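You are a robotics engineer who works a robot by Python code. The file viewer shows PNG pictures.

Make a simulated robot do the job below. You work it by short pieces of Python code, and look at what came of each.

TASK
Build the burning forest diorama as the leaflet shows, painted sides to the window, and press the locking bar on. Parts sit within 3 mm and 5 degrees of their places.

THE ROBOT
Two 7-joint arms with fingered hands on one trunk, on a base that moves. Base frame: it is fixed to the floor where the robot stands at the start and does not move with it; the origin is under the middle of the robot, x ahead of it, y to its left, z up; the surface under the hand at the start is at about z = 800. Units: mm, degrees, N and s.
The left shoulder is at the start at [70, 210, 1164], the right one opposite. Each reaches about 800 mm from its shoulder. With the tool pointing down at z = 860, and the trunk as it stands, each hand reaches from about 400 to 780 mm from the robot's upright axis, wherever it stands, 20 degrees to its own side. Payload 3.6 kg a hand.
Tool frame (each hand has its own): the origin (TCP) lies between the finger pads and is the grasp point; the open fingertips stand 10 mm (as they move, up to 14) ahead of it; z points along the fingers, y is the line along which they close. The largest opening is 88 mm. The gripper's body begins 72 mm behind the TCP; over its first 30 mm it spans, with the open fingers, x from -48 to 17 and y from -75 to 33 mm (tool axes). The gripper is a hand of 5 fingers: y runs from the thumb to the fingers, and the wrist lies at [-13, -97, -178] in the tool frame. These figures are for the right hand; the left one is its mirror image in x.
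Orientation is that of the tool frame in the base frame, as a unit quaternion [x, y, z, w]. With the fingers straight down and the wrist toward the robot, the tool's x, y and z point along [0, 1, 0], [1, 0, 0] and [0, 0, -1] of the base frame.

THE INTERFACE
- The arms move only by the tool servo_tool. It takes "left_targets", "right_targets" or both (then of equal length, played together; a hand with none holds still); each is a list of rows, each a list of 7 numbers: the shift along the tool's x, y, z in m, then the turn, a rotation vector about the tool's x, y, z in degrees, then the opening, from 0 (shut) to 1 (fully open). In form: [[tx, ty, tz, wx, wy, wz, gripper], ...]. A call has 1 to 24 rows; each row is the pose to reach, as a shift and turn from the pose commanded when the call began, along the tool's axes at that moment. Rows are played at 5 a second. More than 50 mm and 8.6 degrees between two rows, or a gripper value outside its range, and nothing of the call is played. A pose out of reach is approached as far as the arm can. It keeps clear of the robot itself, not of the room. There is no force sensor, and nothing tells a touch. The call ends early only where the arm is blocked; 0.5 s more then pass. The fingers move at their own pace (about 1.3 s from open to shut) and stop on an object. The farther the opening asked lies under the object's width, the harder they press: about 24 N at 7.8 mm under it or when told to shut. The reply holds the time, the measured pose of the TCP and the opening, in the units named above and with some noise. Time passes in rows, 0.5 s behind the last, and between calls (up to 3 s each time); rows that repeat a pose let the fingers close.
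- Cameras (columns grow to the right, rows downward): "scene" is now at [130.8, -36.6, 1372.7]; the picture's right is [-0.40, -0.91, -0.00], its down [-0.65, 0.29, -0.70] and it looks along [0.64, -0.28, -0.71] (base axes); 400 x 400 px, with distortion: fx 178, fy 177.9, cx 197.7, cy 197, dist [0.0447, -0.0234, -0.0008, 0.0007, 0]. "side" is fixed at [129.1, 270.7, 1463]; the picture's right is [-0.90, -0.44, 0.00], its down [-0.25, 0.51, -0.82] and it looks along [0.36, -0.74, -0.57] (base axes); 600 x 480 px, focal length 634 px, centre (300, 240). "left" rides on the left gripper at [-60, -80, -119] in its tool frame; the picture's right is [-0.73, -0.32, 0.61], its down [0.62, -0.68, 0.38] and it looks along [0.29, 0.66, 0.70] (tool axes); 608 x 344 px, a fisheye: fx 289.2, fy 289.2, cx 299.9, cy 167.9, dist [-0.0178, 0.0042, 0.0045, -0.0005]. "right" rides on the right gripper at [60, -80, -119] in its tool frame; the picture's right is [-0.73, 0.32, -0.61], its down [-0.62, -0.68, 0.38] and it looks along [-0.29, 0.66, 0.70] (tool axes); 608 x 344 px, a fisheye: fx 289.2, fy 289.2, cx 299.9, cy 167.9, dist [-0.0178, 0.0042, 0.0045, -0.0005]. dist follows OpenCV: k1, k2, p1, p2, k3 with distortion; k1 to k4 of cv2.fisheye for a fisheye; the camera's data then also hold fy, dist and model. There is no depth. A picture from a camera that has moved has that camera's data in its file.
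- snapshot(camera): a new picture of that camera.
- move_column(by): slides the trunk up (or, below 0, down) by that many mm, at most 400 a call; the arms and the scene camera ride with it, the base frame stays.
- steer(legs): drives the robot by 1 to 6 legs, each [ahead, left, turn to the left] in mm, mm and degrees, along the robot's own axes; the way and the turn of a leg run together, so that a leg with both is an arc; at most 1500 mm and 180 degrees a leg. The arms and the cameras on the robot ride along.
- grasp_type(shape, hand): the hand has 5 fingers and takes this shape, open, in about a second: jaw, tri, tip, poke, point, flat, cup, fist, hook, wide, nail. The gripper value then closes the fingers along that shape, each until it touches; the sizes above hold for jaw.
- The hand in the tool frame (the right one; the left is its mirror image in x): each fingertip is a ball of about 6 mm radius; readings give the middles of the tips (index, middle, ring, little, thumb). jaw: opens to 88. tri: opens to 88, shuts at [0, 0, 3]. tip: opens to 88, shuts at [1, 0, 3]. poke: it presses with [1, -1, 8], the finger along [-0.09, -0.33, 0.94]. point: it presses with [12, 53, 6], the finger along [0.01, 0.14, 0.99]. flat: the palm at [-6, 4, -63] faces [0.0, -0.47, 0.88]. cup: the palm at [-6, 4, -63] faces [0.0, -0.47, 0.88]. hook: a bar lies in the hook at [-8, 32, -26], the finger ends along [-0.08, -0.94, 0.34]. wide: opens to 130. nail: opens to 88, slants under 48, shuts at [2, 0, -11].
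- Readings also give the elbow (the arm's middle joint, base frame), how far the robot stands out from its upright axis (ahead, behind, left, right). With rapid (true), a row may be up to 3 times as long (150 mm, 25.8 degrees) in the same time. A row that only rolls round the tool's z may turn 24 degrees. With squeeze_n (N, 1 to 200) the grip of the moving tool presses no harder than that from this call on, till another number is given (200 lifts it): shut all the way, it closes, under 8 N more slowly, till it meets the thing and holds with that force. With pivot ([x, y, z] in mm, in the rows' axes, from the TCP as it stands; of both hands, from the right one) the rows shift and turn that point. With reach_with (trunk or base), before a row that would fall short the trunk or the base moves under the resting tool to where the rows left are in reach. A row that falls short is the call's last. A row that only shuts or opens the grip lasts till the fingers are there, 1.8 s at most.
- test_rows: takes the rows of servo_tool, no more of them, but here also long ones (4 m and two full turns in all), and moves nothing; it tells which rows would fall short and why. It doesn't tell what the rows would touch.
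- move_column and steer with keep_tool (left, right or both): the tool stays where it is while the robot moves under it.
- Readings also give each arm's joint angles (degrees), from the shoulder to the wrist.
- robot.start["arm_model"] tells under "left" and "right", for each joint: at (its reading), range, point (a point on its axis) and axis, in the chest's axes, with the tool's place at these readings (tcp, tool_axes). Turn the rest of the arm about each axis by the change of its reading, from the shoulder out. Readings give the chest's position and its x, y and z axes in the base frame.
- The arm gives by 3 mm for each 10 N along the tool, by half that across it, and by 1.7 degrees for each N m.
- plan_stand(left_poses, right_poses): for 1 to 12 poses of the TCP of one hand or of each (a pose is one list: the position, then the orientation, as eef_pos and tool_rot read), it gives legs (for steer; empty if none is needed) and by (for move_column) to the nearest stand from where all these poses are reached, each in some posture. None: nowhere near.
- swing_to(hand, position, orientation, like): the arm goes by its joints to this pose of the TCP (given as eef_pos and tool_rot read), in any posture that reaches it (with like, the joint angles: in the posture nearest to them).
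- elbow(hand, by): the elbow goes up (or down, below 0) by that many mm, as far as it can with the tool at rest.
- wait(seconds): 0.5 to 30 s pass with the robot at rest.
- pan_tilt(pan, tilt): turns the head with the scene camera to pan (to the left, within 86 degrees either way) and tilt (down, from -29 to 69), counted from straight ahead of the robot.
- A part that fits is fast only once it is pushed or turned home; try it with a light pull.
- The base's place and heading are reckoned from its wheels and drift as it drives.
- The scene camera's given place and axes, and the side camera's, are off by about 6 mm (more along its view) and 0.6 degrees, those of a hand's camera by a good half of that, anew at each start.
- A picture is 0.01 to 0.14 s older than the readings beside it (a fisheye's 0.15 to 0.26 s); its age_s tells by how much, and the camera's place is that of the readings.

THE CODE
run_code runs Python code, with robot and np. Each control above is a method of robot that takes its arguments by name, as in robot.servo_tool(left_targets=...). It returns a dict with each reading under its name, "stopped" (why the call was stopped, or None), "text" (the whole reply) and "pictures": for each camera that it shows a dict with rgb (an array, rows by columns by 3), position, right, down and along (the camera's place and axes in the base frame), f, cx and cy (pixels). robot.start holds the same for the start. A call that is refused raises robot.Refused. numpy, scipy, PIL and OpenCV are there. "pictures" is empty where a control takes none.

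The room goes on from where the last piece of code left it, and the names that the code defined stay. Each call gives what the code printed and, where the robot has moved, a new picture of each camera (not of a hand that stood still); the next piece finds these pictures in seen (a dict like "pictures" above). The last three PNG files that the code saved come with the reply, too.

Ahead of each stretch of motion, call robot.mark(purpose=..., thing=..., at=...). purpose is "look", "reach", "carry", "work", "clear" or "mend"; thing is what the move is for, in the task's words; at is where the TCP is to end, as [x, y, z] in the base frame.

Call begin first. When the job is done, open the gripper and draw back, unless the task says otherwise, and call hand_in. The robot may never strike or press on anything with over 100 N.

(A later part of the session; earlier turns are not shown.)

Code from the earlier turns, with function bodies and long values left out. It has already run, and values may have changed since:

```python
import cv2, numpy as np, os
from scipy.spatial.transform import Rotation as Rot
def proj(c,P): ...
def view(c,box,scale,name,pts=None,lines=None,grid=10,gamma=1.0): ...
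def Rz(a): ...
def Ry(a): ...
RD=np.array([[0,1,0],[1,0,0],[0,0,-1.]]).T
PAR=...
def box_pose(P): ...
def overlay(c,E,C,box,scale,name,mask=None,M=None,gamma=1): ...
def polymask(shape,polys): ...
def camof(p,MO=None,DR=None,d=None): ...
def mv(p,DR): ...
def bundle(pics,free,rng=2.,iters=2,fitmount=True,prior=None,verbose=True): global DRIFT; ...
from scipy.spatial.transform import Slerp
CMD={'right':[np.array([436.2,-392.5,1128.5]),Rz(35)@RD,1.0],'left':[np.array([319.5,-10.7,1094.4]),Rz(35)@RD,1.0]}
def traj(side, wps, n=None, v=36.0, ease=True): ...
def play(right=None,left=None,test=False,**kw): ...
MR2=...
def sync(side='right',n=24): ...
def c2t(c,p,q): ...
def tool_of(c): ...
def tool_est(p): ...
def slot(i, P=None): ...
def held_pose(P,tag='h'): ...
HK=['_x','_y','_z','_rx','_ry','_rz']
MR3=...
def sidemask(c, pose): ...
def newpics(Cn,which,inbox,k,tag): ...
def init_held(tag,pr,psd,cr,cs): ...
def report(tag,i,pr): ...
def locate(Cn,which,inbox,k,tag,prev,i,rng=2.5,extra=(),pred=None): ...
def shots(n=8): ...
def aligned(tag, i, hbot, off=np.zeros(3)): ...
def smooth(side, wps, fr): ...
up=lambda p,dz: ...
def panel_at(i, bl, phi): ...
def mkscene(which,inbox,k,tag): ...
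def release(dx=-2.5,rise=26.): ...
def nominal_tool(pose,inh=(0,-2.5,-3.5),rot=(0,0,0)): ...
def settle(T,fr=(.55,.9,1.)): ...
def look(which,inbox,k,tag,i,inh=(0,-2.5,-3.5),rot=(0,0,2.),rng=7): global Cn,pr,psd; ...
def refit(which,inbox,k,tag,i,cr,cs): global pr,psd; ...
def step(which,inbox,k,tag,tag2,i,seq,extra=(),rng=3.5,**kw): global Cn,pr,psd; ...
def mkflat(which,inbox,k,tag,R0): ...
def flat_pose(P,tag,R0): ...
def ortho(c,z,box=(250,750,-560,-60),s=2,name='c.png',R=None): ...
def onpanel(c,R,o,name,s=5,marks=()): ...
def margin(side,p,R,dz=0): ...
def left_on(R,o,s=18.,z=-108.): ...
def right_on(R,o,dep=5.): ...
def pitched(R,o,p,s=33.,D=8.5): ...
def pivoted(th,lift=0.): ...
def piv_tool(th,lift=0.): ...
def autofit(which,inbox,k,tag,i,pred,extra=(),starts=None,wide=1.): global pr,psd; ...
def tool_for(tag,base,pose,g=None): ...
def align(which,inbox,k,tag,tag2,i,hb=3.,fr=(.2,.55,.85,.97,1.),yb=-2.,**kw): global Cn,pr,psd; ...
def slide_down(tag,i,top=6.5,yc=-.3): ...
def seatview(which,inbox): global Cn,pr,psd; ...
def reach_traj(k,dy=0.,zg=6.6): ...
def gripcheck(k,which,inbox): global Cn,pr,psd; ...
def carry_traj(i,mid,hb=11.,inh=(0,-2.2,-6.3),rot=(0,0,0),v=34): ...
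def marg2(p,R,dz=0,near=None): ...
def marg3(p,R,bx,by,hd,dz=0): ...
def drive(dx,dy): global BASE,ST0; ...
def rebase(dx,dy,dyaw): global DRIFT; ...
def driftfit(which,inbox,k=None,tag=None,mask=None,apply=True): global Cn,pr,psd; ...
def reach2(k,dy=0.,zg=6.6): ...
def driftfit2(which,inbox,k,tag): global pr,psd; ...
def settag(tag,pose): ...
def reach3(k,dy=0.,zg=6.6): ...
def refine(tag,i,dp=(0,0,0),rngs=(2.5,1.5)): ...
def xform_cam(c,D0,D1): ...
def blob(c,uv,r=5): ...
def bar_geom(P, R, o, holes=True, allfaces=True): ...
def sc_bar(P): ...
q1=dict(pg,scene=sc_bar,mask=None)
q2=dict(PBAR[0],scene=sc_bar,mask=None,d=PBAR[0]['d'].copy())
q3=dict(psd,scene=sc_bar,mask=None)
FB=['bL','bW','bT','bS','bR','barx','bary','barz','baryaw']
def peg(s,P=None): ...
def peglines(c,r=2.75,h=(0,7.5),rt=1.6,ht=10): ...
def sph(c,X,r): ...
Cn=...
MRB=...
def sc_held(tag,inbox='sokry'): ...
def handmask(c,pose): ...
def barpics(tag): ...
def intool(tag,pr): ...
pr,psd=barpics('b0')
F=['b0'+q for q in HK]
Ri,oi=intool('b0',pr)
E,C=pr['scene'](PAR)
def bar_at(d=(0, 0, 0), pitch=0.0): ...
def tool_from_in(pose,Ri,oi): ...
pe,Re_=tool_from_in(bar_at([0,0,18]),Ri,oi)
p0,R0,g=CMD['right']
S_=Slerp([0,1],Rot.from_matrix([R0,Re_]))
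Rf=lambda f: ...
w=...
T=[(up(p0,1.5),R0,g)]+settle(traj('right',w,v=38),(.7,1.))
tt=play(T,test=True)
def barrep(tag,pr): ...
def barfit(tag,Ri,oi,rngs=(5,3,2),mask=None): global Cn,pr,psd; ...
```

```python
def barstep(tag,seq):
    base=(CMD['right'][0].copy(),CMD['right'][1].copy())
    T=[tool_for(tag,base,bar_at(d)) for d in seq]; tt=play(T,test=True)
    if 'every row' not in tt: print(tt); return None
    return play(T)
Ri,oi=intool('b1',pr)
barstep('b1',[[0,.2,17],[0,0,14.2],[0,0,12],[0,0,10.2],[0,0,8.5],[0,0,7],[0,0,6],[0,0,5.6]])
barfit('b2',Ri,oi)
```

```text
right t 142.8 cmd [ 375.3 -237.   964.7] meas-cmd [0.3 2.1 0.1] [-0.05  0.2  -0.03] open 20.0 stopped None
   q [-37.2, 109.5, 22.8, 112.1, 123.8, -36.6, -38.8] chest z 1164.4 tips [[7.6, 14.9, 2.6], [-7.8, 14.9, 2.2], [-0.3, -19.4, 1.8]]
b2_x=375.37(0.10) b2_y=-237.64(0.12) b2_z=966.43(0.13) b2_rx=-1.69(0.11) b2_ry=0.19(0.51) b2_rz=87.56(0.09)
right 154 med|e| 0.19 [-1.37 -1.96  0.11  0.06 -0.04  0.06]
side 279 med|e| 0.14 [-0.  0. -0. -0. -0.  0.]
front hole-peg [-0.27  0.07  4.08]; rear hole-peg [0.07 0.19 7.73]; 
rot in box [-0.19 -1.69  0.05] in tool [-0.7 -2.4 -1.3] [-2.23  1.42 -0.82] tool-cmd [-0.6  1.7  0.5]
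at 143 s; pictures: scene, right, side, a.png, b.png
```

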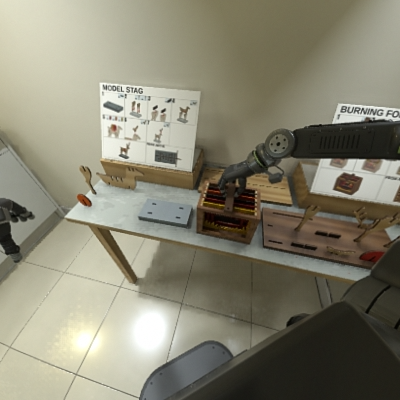

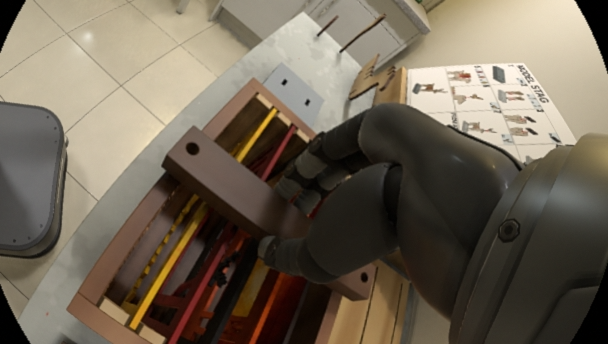

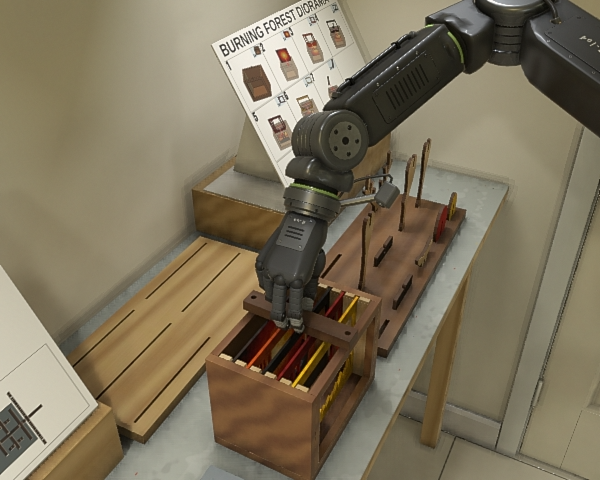

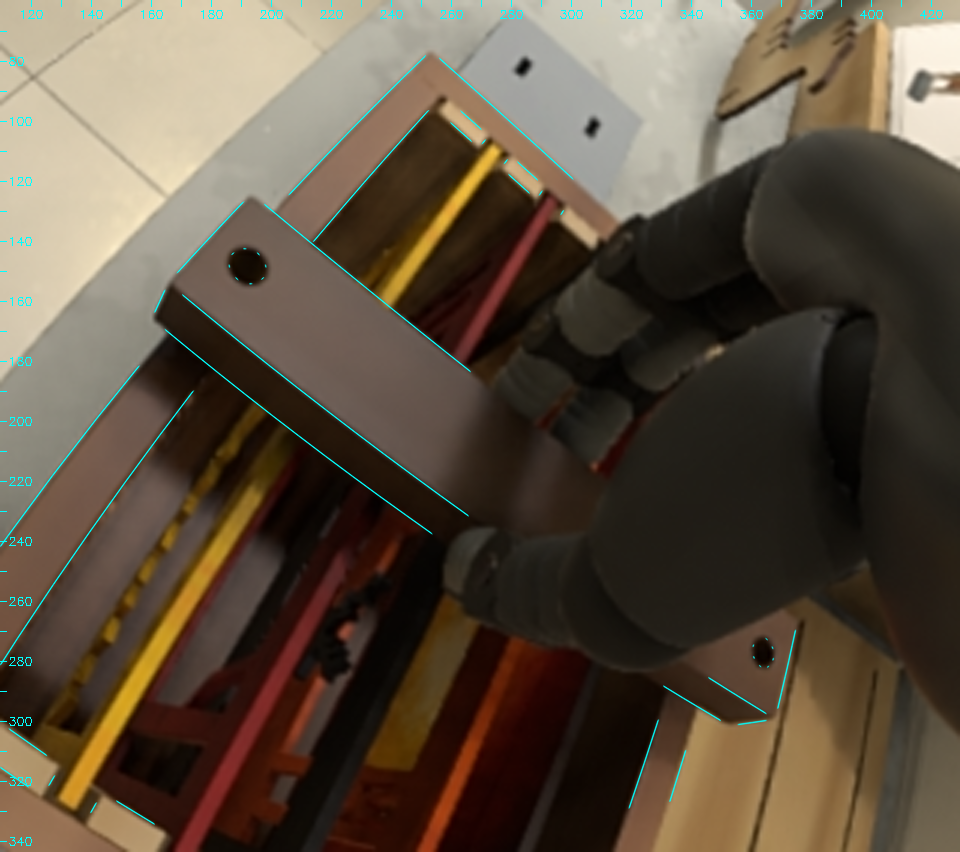

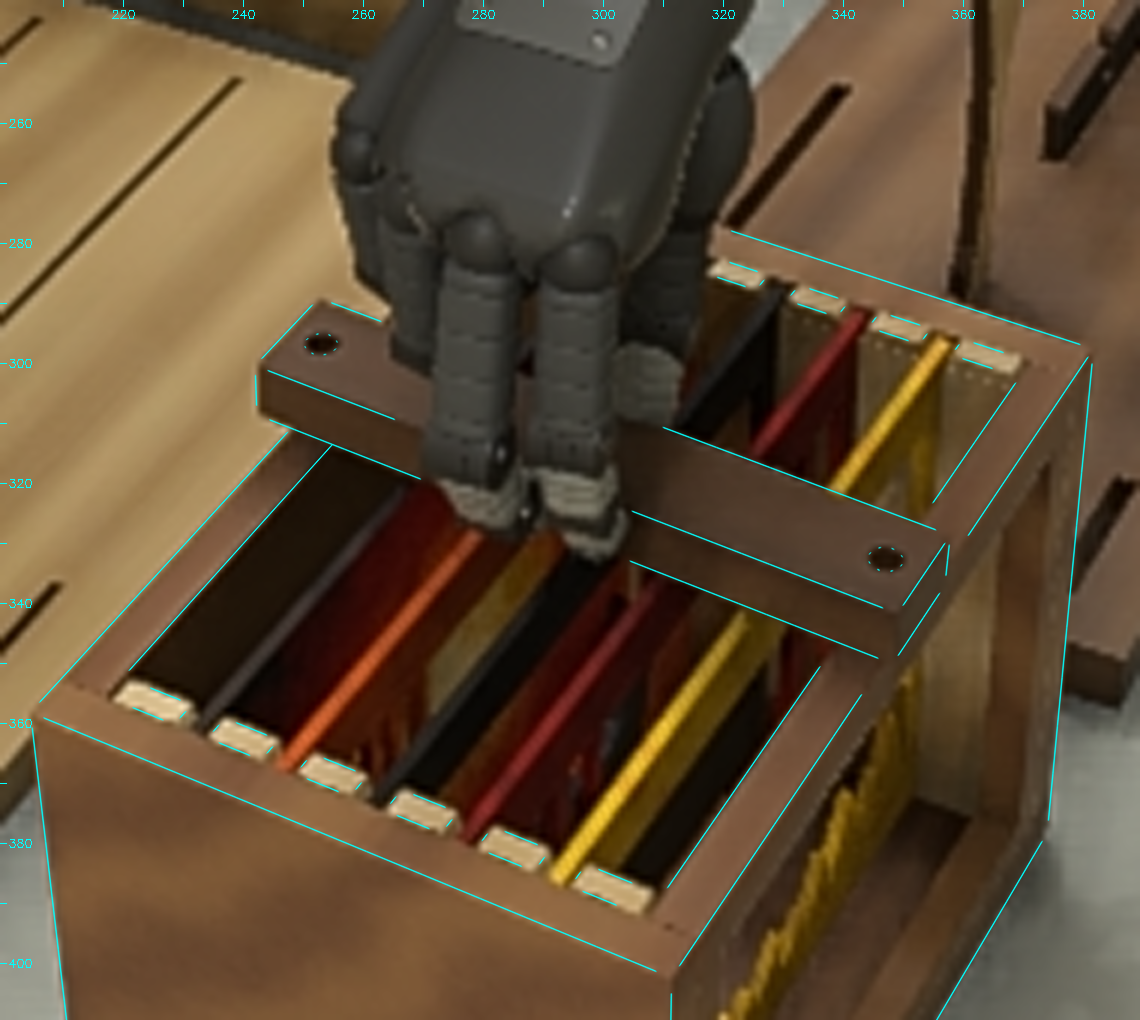

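```python
robot.mark(purpose='work',thing='locking bar',at=[375,-237,961])
Ri,oi=intool('b2',pr)
base=(CMD['right'][0].copy(),CMD['right'][1].copy())
T=[tool_for('b2',base,bar_at(d,p)) for d,p in (([0,0,5.2],-.7),([0,0,4.2],.3),([0,0,3.1],.9),([0,0,2.5],1.1))]
print(play(T,test=True)[:100]); play(T)
barfit('b3',Ri,oi)
```

```text
every row is in reach
right 
right t 144.3 cmd [ 375.9 -237.2  961.3] meas-cmd [1.5 0.5 0.1] [0.15 0.39 0.17] open 20.0 stopped None
   q [-40.7, 109.5, 25.5, 109.4, 128.7, -38.5, -42.2] chest z 1164.4 tips [[8.4, 15.3, 3.4], [-7.8, 14.9, 2.2], [0.5, -19.0, 2.8]]
b3_x=376.44(0.10) b3_y=-237.96(0.12) b3_z=962.47(0.13) b3_rx=0.95(0.11) b3_ry=-0.25(0.51) b3_rz=87.71(0.09)
right 157 med|e| 0.17 [-1.79 -1.03 -0.9  -0.02 -0.07  0.1 ]
side 277 med|e| 0.13 [-0.  0. -0. -0. -0.  0.]
front hole-peg [ 0.19 -0.25  2.97]; rear hole-peg [0.58 0.17 0.91]; 
rot in box [0.25 0.95 0.19] in tool [-0.6 -2.6 -1.1] [-2.63  1.31 -0.7 ] tool-cmd [-0.1  1.9  0.2]
at 144 s; pictures: scene, right, side, a.png, b.png
```

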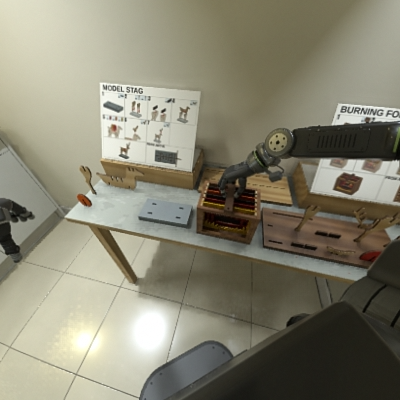

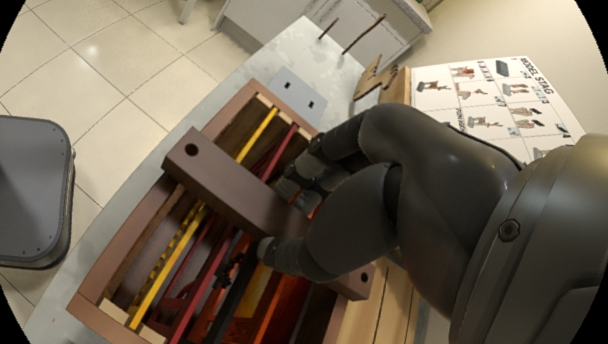

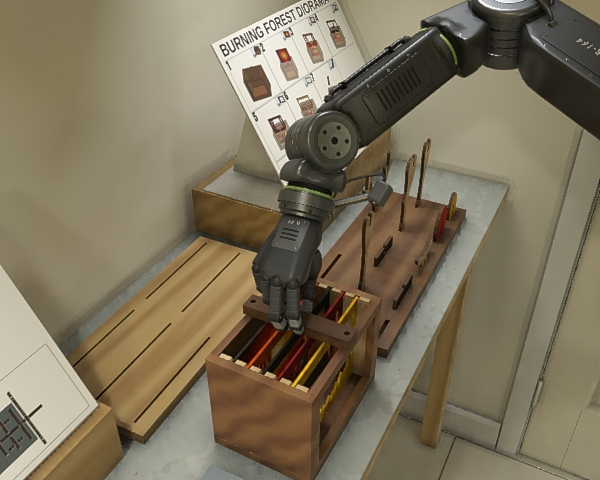

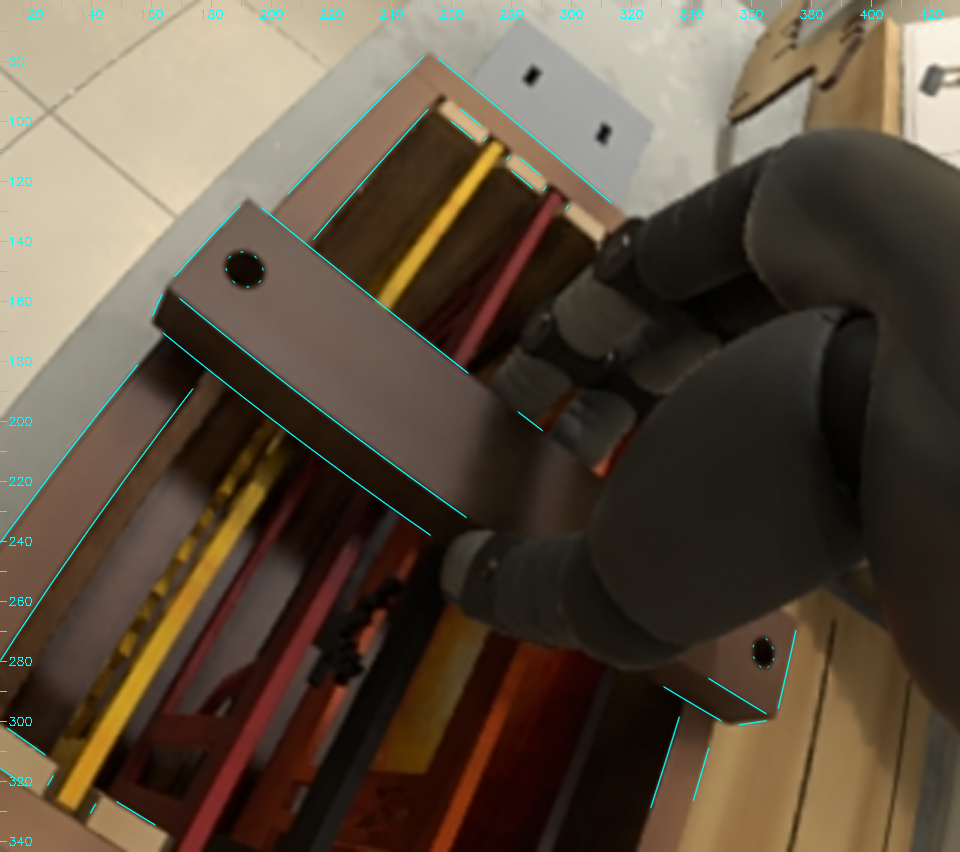

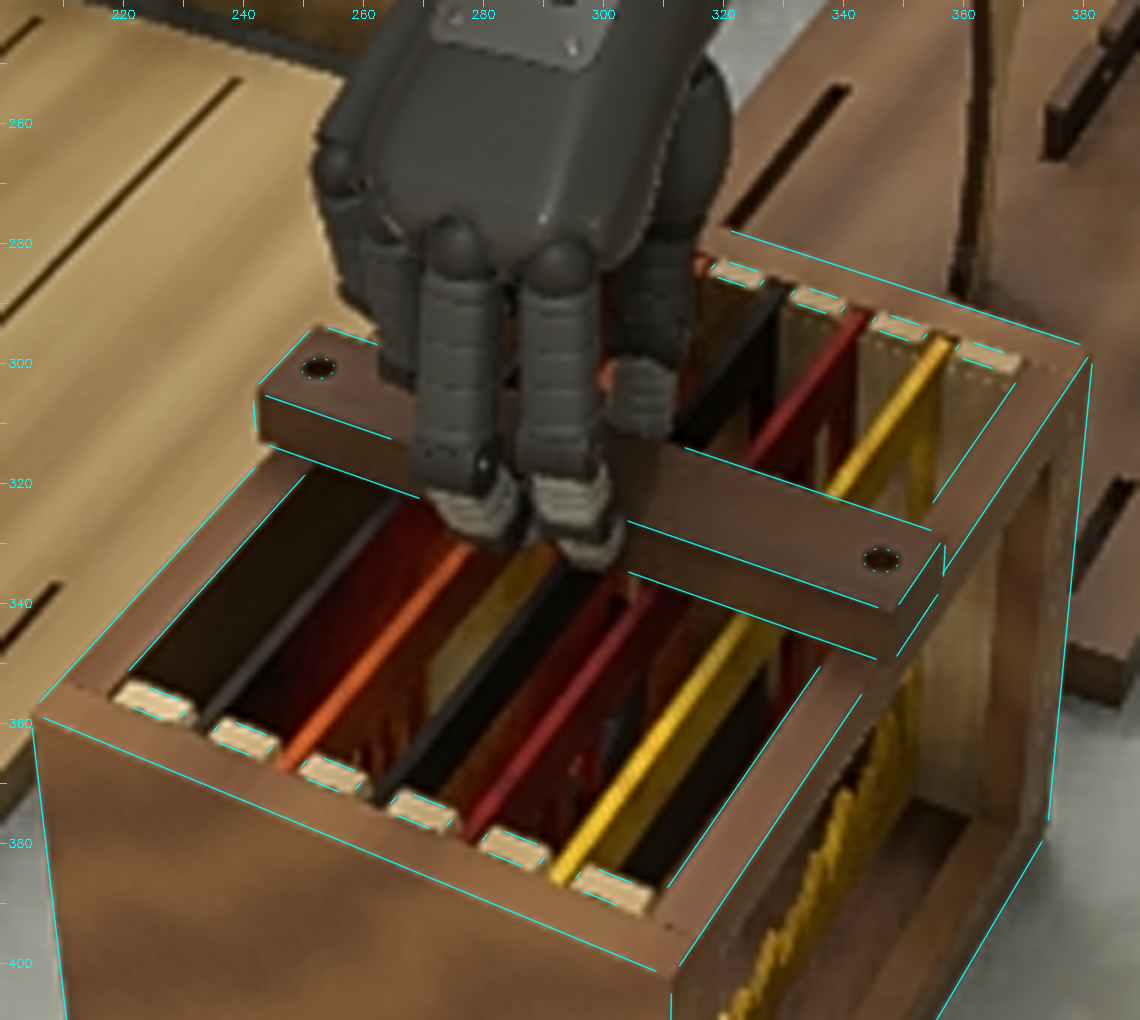

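```python
OFF=np.array([-.3,1.5,.3])
Rb_,ob=box_pose(PAR); Rt=Rb_@Rz(90)@RD
def bp(x,z,y=1.2): return ob+Rb_@np.array([x,y,z-PAR['bz']])-OFF
p0,R0,_=CMD['right']; Rm=Slerp([0,1],Rot.from_matrix([R0,Rt]))(.5).as_matrix()
robot.mark(purpose='work',thing='locking bar',at=[float(v) for v in np.round(bp(-58,969))])
T=[(p0,R0,.35),(up(p0,2),R0,.37),(bp(-2,971,2),Rm,.37),(bp(-11,980,1.6),Rt,.32),(bp(-29,983),Rt,.14),(bp(-46,982),Rt,0),(bp(-55.5,979),Rt,0),(bp(-58,975.5),Rt,0),(bp(-58,972),Rt,0),(bp(-58,968.5),Rt,0),(bp(-58,965),Rt,0),(bp(-58,962),Rt,0),(bp(-58,960),Rt,0),(bp(-58,959.5),Rt,0)]
tt=play(T,test=True); print(tt[:300])
MRC=MR3
def barfit2(tag,pred,masks=None,free=None):
    global pr,psd,Cn
    Cn=shots(); pr,psd=barpics(tag); F=[tag+q for q in HK]; settag(tag,pred); pr['mask']=MRB|MR3|MR2 if masks is None else masks
    sc0=pr['scene']; pr['scene']=lambda P:([e for e in sc0(P)[0] if not e[0].startswith('bar_')],sc0(P)[1]); bundle([pr],[],3,2,fitmount=False,verbose=False); pr['scene']=sc0
    prior={tag+'_ry':(0,.3)}
    for rg in(3,2): bundle([pr,psd],F,rg,2,fitmount=False,verbose=False,prior=prior)
    bundle([pr,psd],F+['bx','by','byaw'],1.5,2,fitmount=False,prior=prior); barrep(tag,pr)
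    E,C=pr['scene'](PAR); overlay(camof(pr),E,C,(60,40,460,344),3,'a.png',pr['mask']); overlay(camof(psd),E,C,(200,240,390,410),6,'b.png',psd['mask'])
if 'every row' in tt:
    play(T,squeeze_n=200); barfit2('b4',bar_at([0,0,.5]))
```

```text
every row is in reach
right 
right t 148.5 cmd [ 318.2 -235.6  959.2] meas-cmd [0.8 1.7 7.3] [ 0.    0.11 -0.15] open 0.0 stopped None
   q [-26.0, 109.0, 12.6, 125.3, 109.7, -32.8, -21.2] chest z 1165.6 tips [[5.8, -2.1, 0.8], [-7.9, -1.5, 2.0], [0.0, 0.5, 1.2]]
b4_x=376.00(0.23) b4_y=-237.82(0.31) b4_z=961.06(0.32) b4_rx=-0.44(0.19) b4_ry=0.02(0.27) b4_rz=87.45(0.17) bx=375.82(0.09) by=-237.49(0.13) byaw=-2.50(0.06)
right 110 med|e| 0.18 [-0.66 -2.01 -0.07  0.17 -0.    0.02]
side 264 med|e| 0.13 [-0. -0.  0.  0. -0.  0.]
front hole-peg [ 0.09 -0.27  0.07]; rear hole-peg [ 0.49 -0.39  1.01]; 
rot in box [-0.02 -0.44 -0.06] in tool [-58.5  -1.2   5.6] [-0.51  0.11 -0.12] tool-cmd [-0.7  1.5  7.6]
at 149 s; pictures: scene, right, side, a.png, b.png
```

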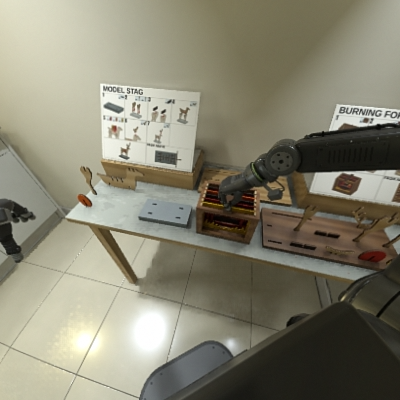

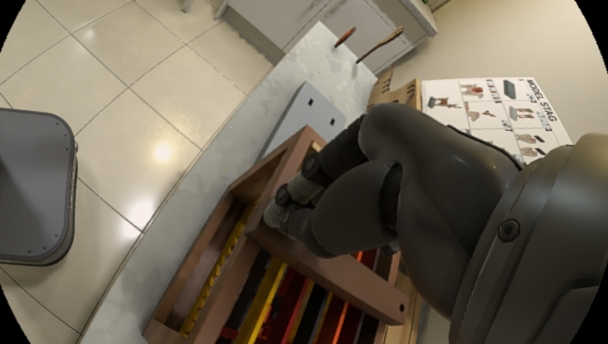

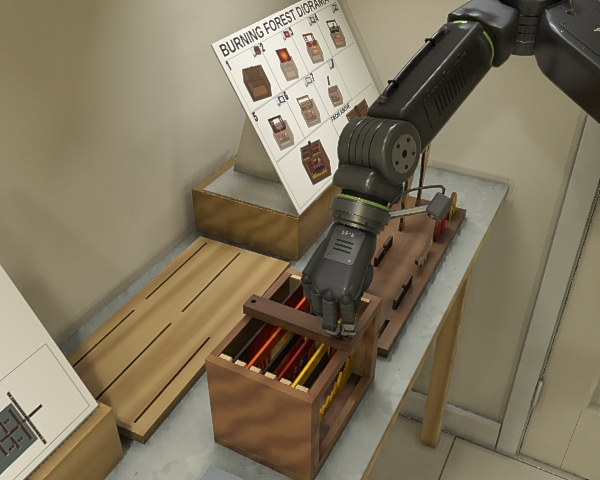

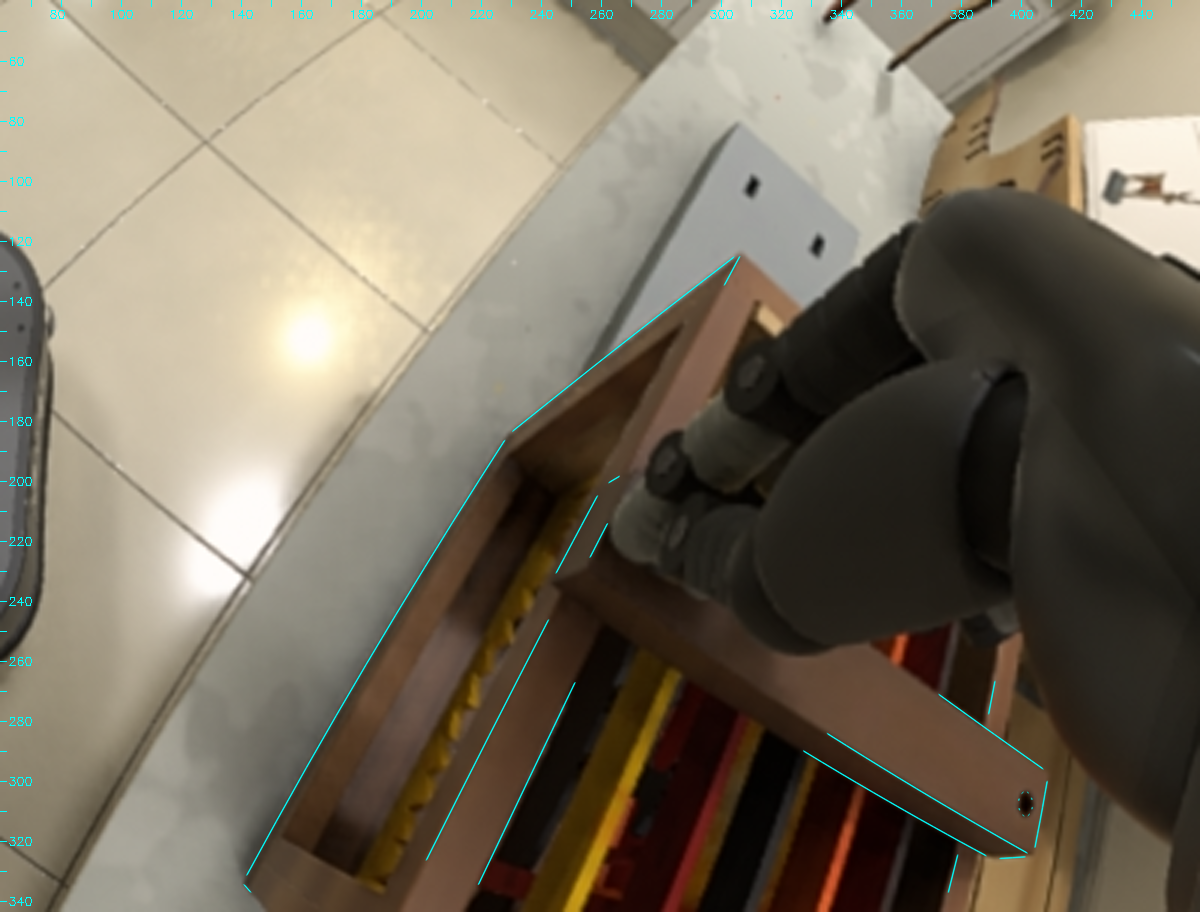

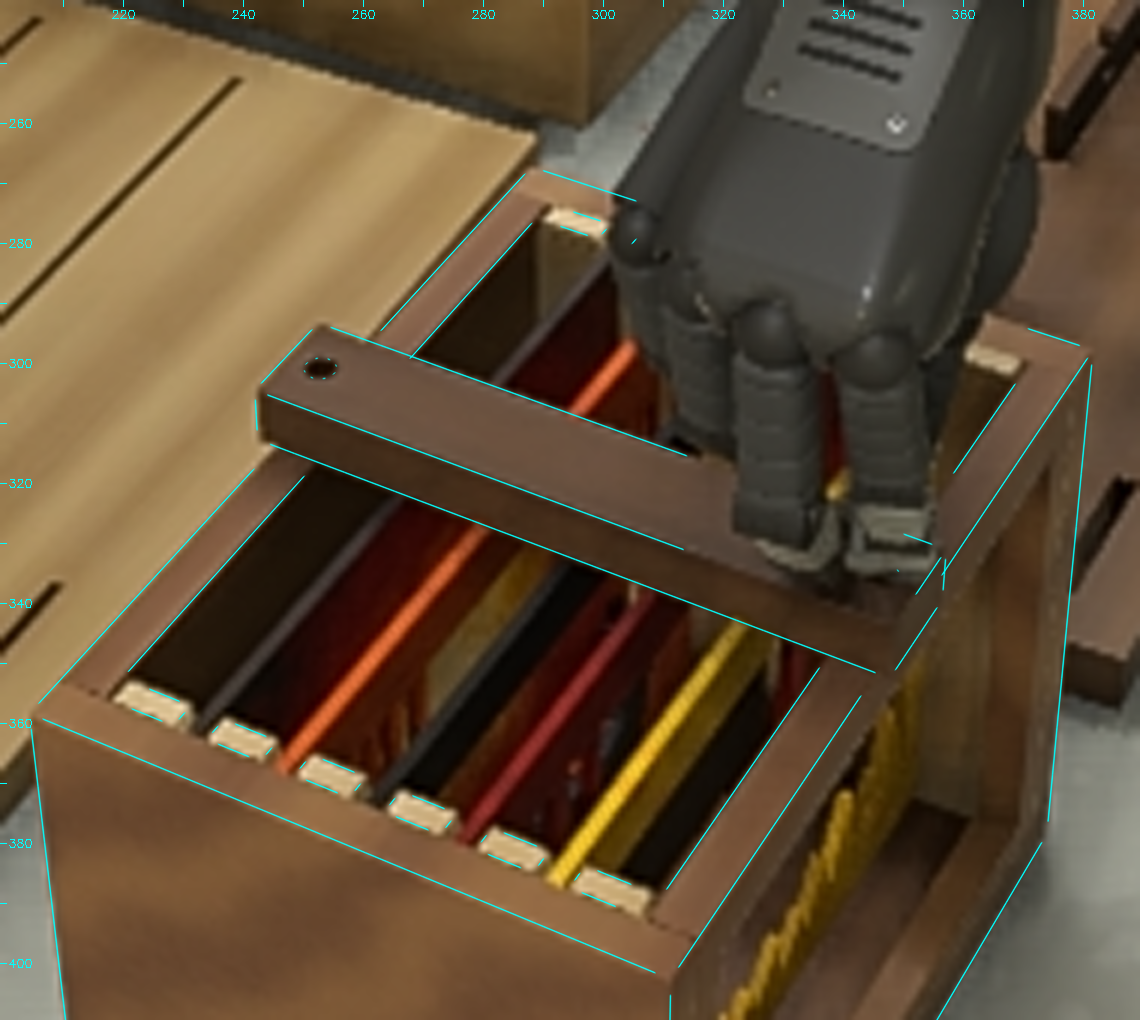

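```python
sv=dict(PAR); F=['b4'+q for q in HK]
bundle([pr,psd],F+['bT','bW','bL'],1.5,2,fitmount=False,prior={'b4_ry':(0,.2)}); barrep('b4',pr)
PAR.update(sv)
view(Cn['right'],(230,205,300,275),14,'a.png',gamma=.6); view(Cn['right'],(365,285,420,340),16,'b.png',gamma=.6); view(Cn['side'],(325,325,370,365),20,'c.png',gamma=.6)
```

```text
b4_x=375.94(0.21) b4_y=-237.83(0.30) b4_z=961.17(0.31) b4_rx=-0.50(0.21) b4_ry=0.01(0.19) b4_rz=87.51(0.17) bT=13.43(0.29) bW=23.83(0.21) bL=139.02(0.41)
right 109 med|e| 0.13 [-0.56 -2.06 -0.06  0.17 -0.01  0.01]
side 264 med|e| 0.11 [ 0. -0.  0.  0.  0.  0.]
front hole-peg [ 0.05 -0.34 -0.36]; rear hole-peg [ 0.45 -0.32  0.73]; 
rot in box [-0.01 -0.5   0.01] in tool [-58.4  -1.3   5.6] [-0.59  0.09 -0.06] tool-cmd [-0.6  1.5  7.6]
at 149 s; pictures: a.png, b.png, c.png
```

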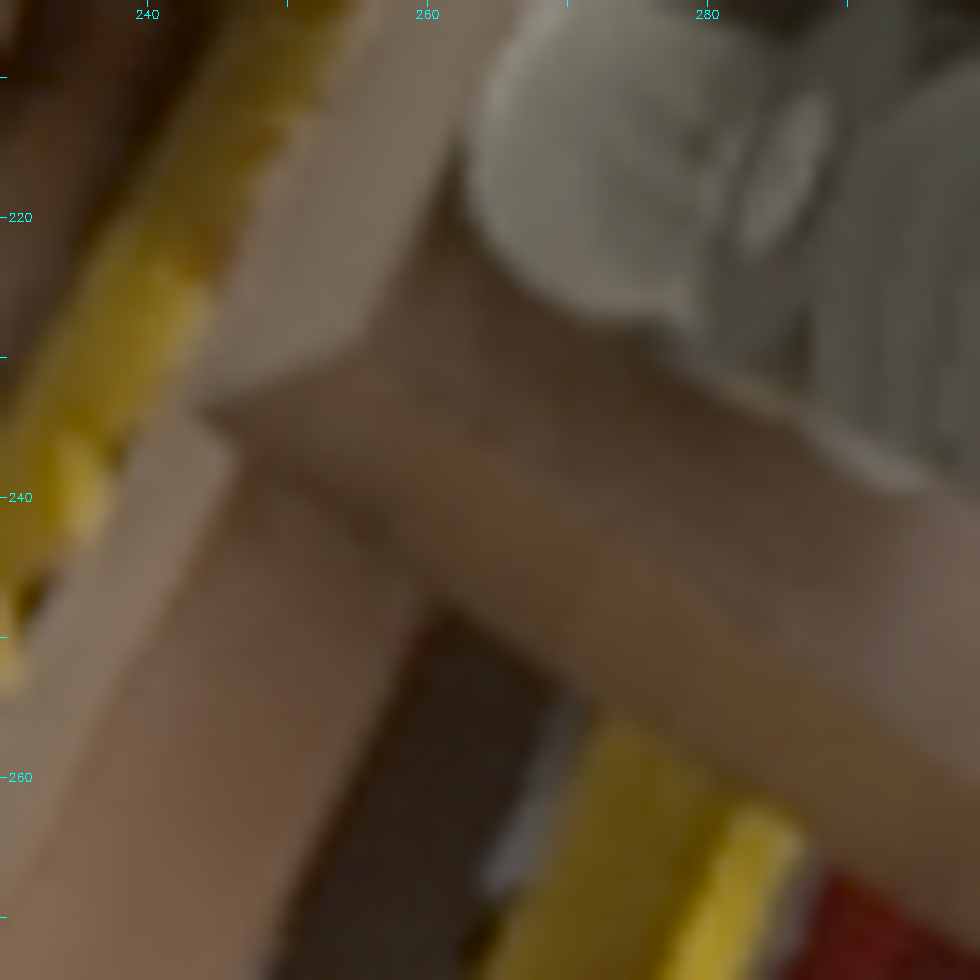

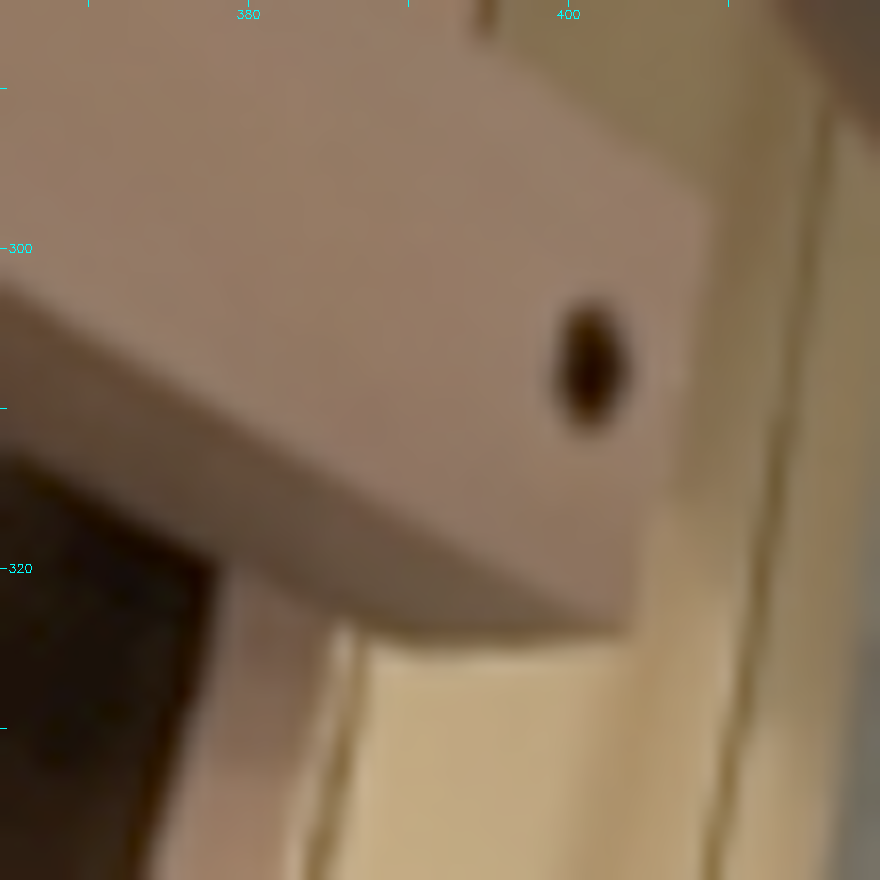

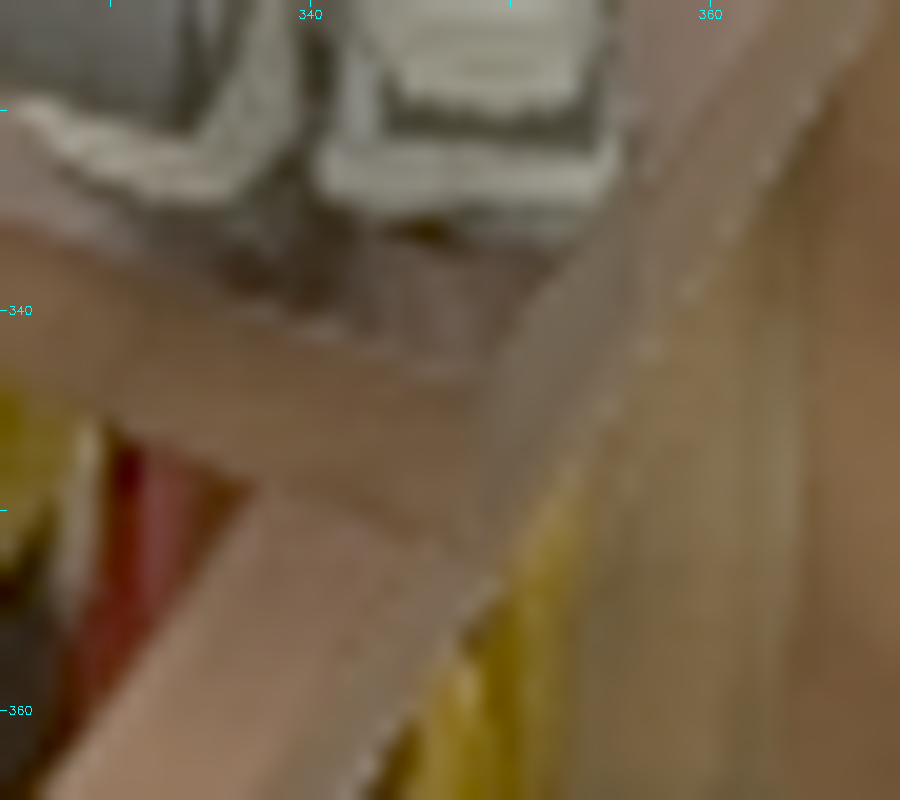

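```python
robot.mark(purpose='work',thing='locking bar',at=[float(v) for v in np.round(bp(59,967))])
T=[(bp(x,z),Rt,0) for x,z in ((-58,964),(-58,971),(-53,978),(-36,981),(-9,982),(20,982),(44,980.5),(56,977.5),(59,973.5),(59.5,970),(59.5,966),(59.5,962.5),(59.5,959.5),(59.5,958),(59.5,957.5))]
tt=play(T,test=True); print(tt[:300])
if 'every row' in tt:
    play(T); barfit2('b5',bar_at([0,0,.2]))
```

```text
every row is in reach
right 
right t 151.9 cmd [ 435.6 -240.7  957.2] meas-cmd [1.8 2.8 8.5] [ 0.34 -0.01 -0.04] open 0.0 stopped None
   q [-49.2, 114.4, 32.3, 96.4, 134.4, -40.8, -50.6] chest z 1164.2 tips [[5.7, -2.4, 1.7], [-7.8, 0.3, 1.6], [0.2, 0.3, -0.1]]
b5_x=376.14(0.13) b5_y=-237.70(0.12) b5_z=961.17(0.14) b5_rx=0.18(0.15) b5_ry=0.28(0.25) b5_rz=87.41(0.11) bx=375.85(0.08) by=-237.63(0.12) byaw=-2.48(0.05)
right 208 med|e| 0.16 [-0.71 -2.56  0.6   0.01 -0.1   0.03]
side 299 med|e| 0.10 [-0. -0.  0.  0. -0.  0.]
front hole-peg [0.05 0.   0.83]; rear hole-peg [ 0.45 -0.25  0.45]; 
rot in box [-0.28  0.18 -0.11] in tool [59.2 -3.3  6.6] [ 0.12  0.56 -0.08] tool-cmd [-0.3  3.7 10.5]
at 152 s; pictures: scene, right, side, a.png, b.png
```

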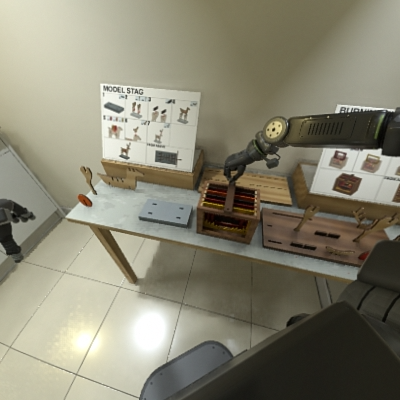

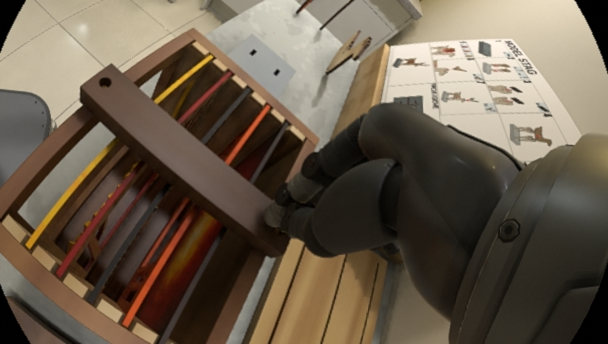

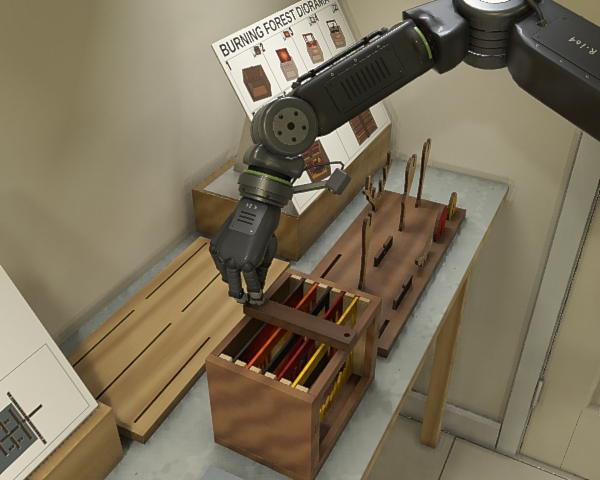

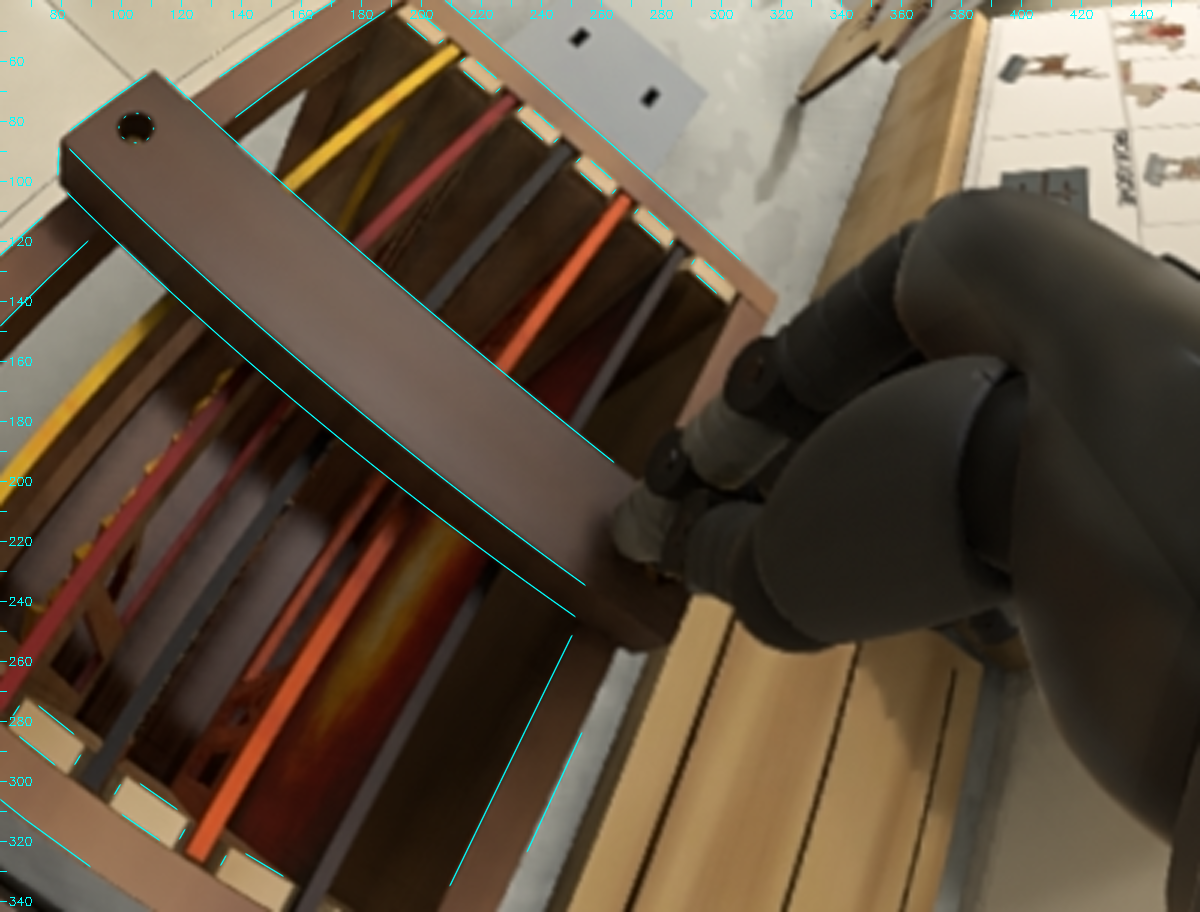

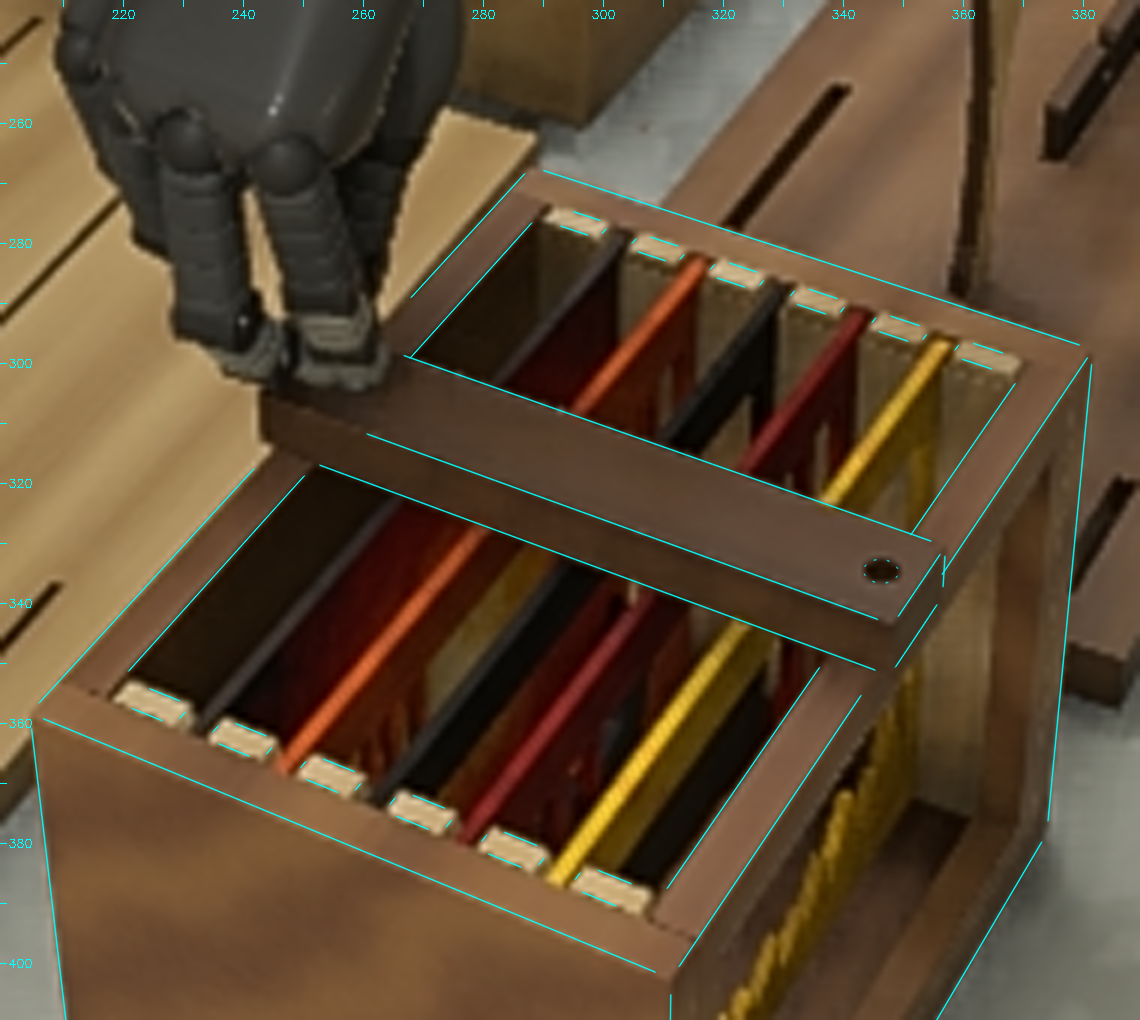

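```python
robot.mark(purpose='work',thing='locking bar',at=[float(v) for v in np.round(bp(0,961))])
OFF=np.array([-.3,2.,.8])
T=[(bp(x,z,y),Rt,g) for x,z,y,g in ((59.5,963,1.8,0),(59.5,971,1.8,0),(55,978,1.8,.05),(40,981,1.8,.2),(20,981,1.8,.36),(5,977,1.8,.42),(.6,970,1.8,.42),(0,964,1.8,.42),(0,961.2,1.8,.4),(0,960.5,1.8,.38))]
T+=[(T[-1][0],Rt,.22)]
tt=play(T,test=True); print(tt[:300])
if 'every row' in tt:
    play(T,squeeze_n=4); barfit2('b6',bar_at([0,0,.5]),masks=MRB); P6=(dict(pr),dict(psd))
```

```text
every row is in reach
right 
right t 155.4 cmd [ 376.2 -238.   959.7] meas-cmd [2.6 0.5 0.4] [0.12 0.34 0.08] open 21.0 stopped None
   q [-38.7, 110.0, 23.4, 111.9, 121.7, -36.2, -36.5] chest z 1165.9 tips [[7.5, 15.7, 3.0], [-7.1, 15.1, 3.4], [-0.5, -16.2, 2.3]]
b6_x=376.15(0.12) b6_y=-237.84(0.14) b6_z=961.08(0.14) b6_rx=-0.04(0.11) b6_ry=0.10(0.26) b6_rz=87.53(0.10) bx=375.98(0.08) by=-237.63(0.12) byaw=-2.46(0.06)
right 145 med|e| 0.22 [-0.56 -2.42 -0.32 -0.01  0.03  0.06]
side 278 med|e| 0.12 [-0. -0.  0.  0. -0. -0.]
front hole-peg [-0.01 -0.21  0.52]; rear hole-peg [ 0.39 -0.23  0.6 ]; 
rot in box [-0.1  -0.04 -0.01] in tool [ 0.3 -1.1 -0.9] [-0.42  0.18 -0.08] tool-cmd [0.2 1.3 0.4]
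at 155 s; pictures: scene, right, side, a.png, b.png
```

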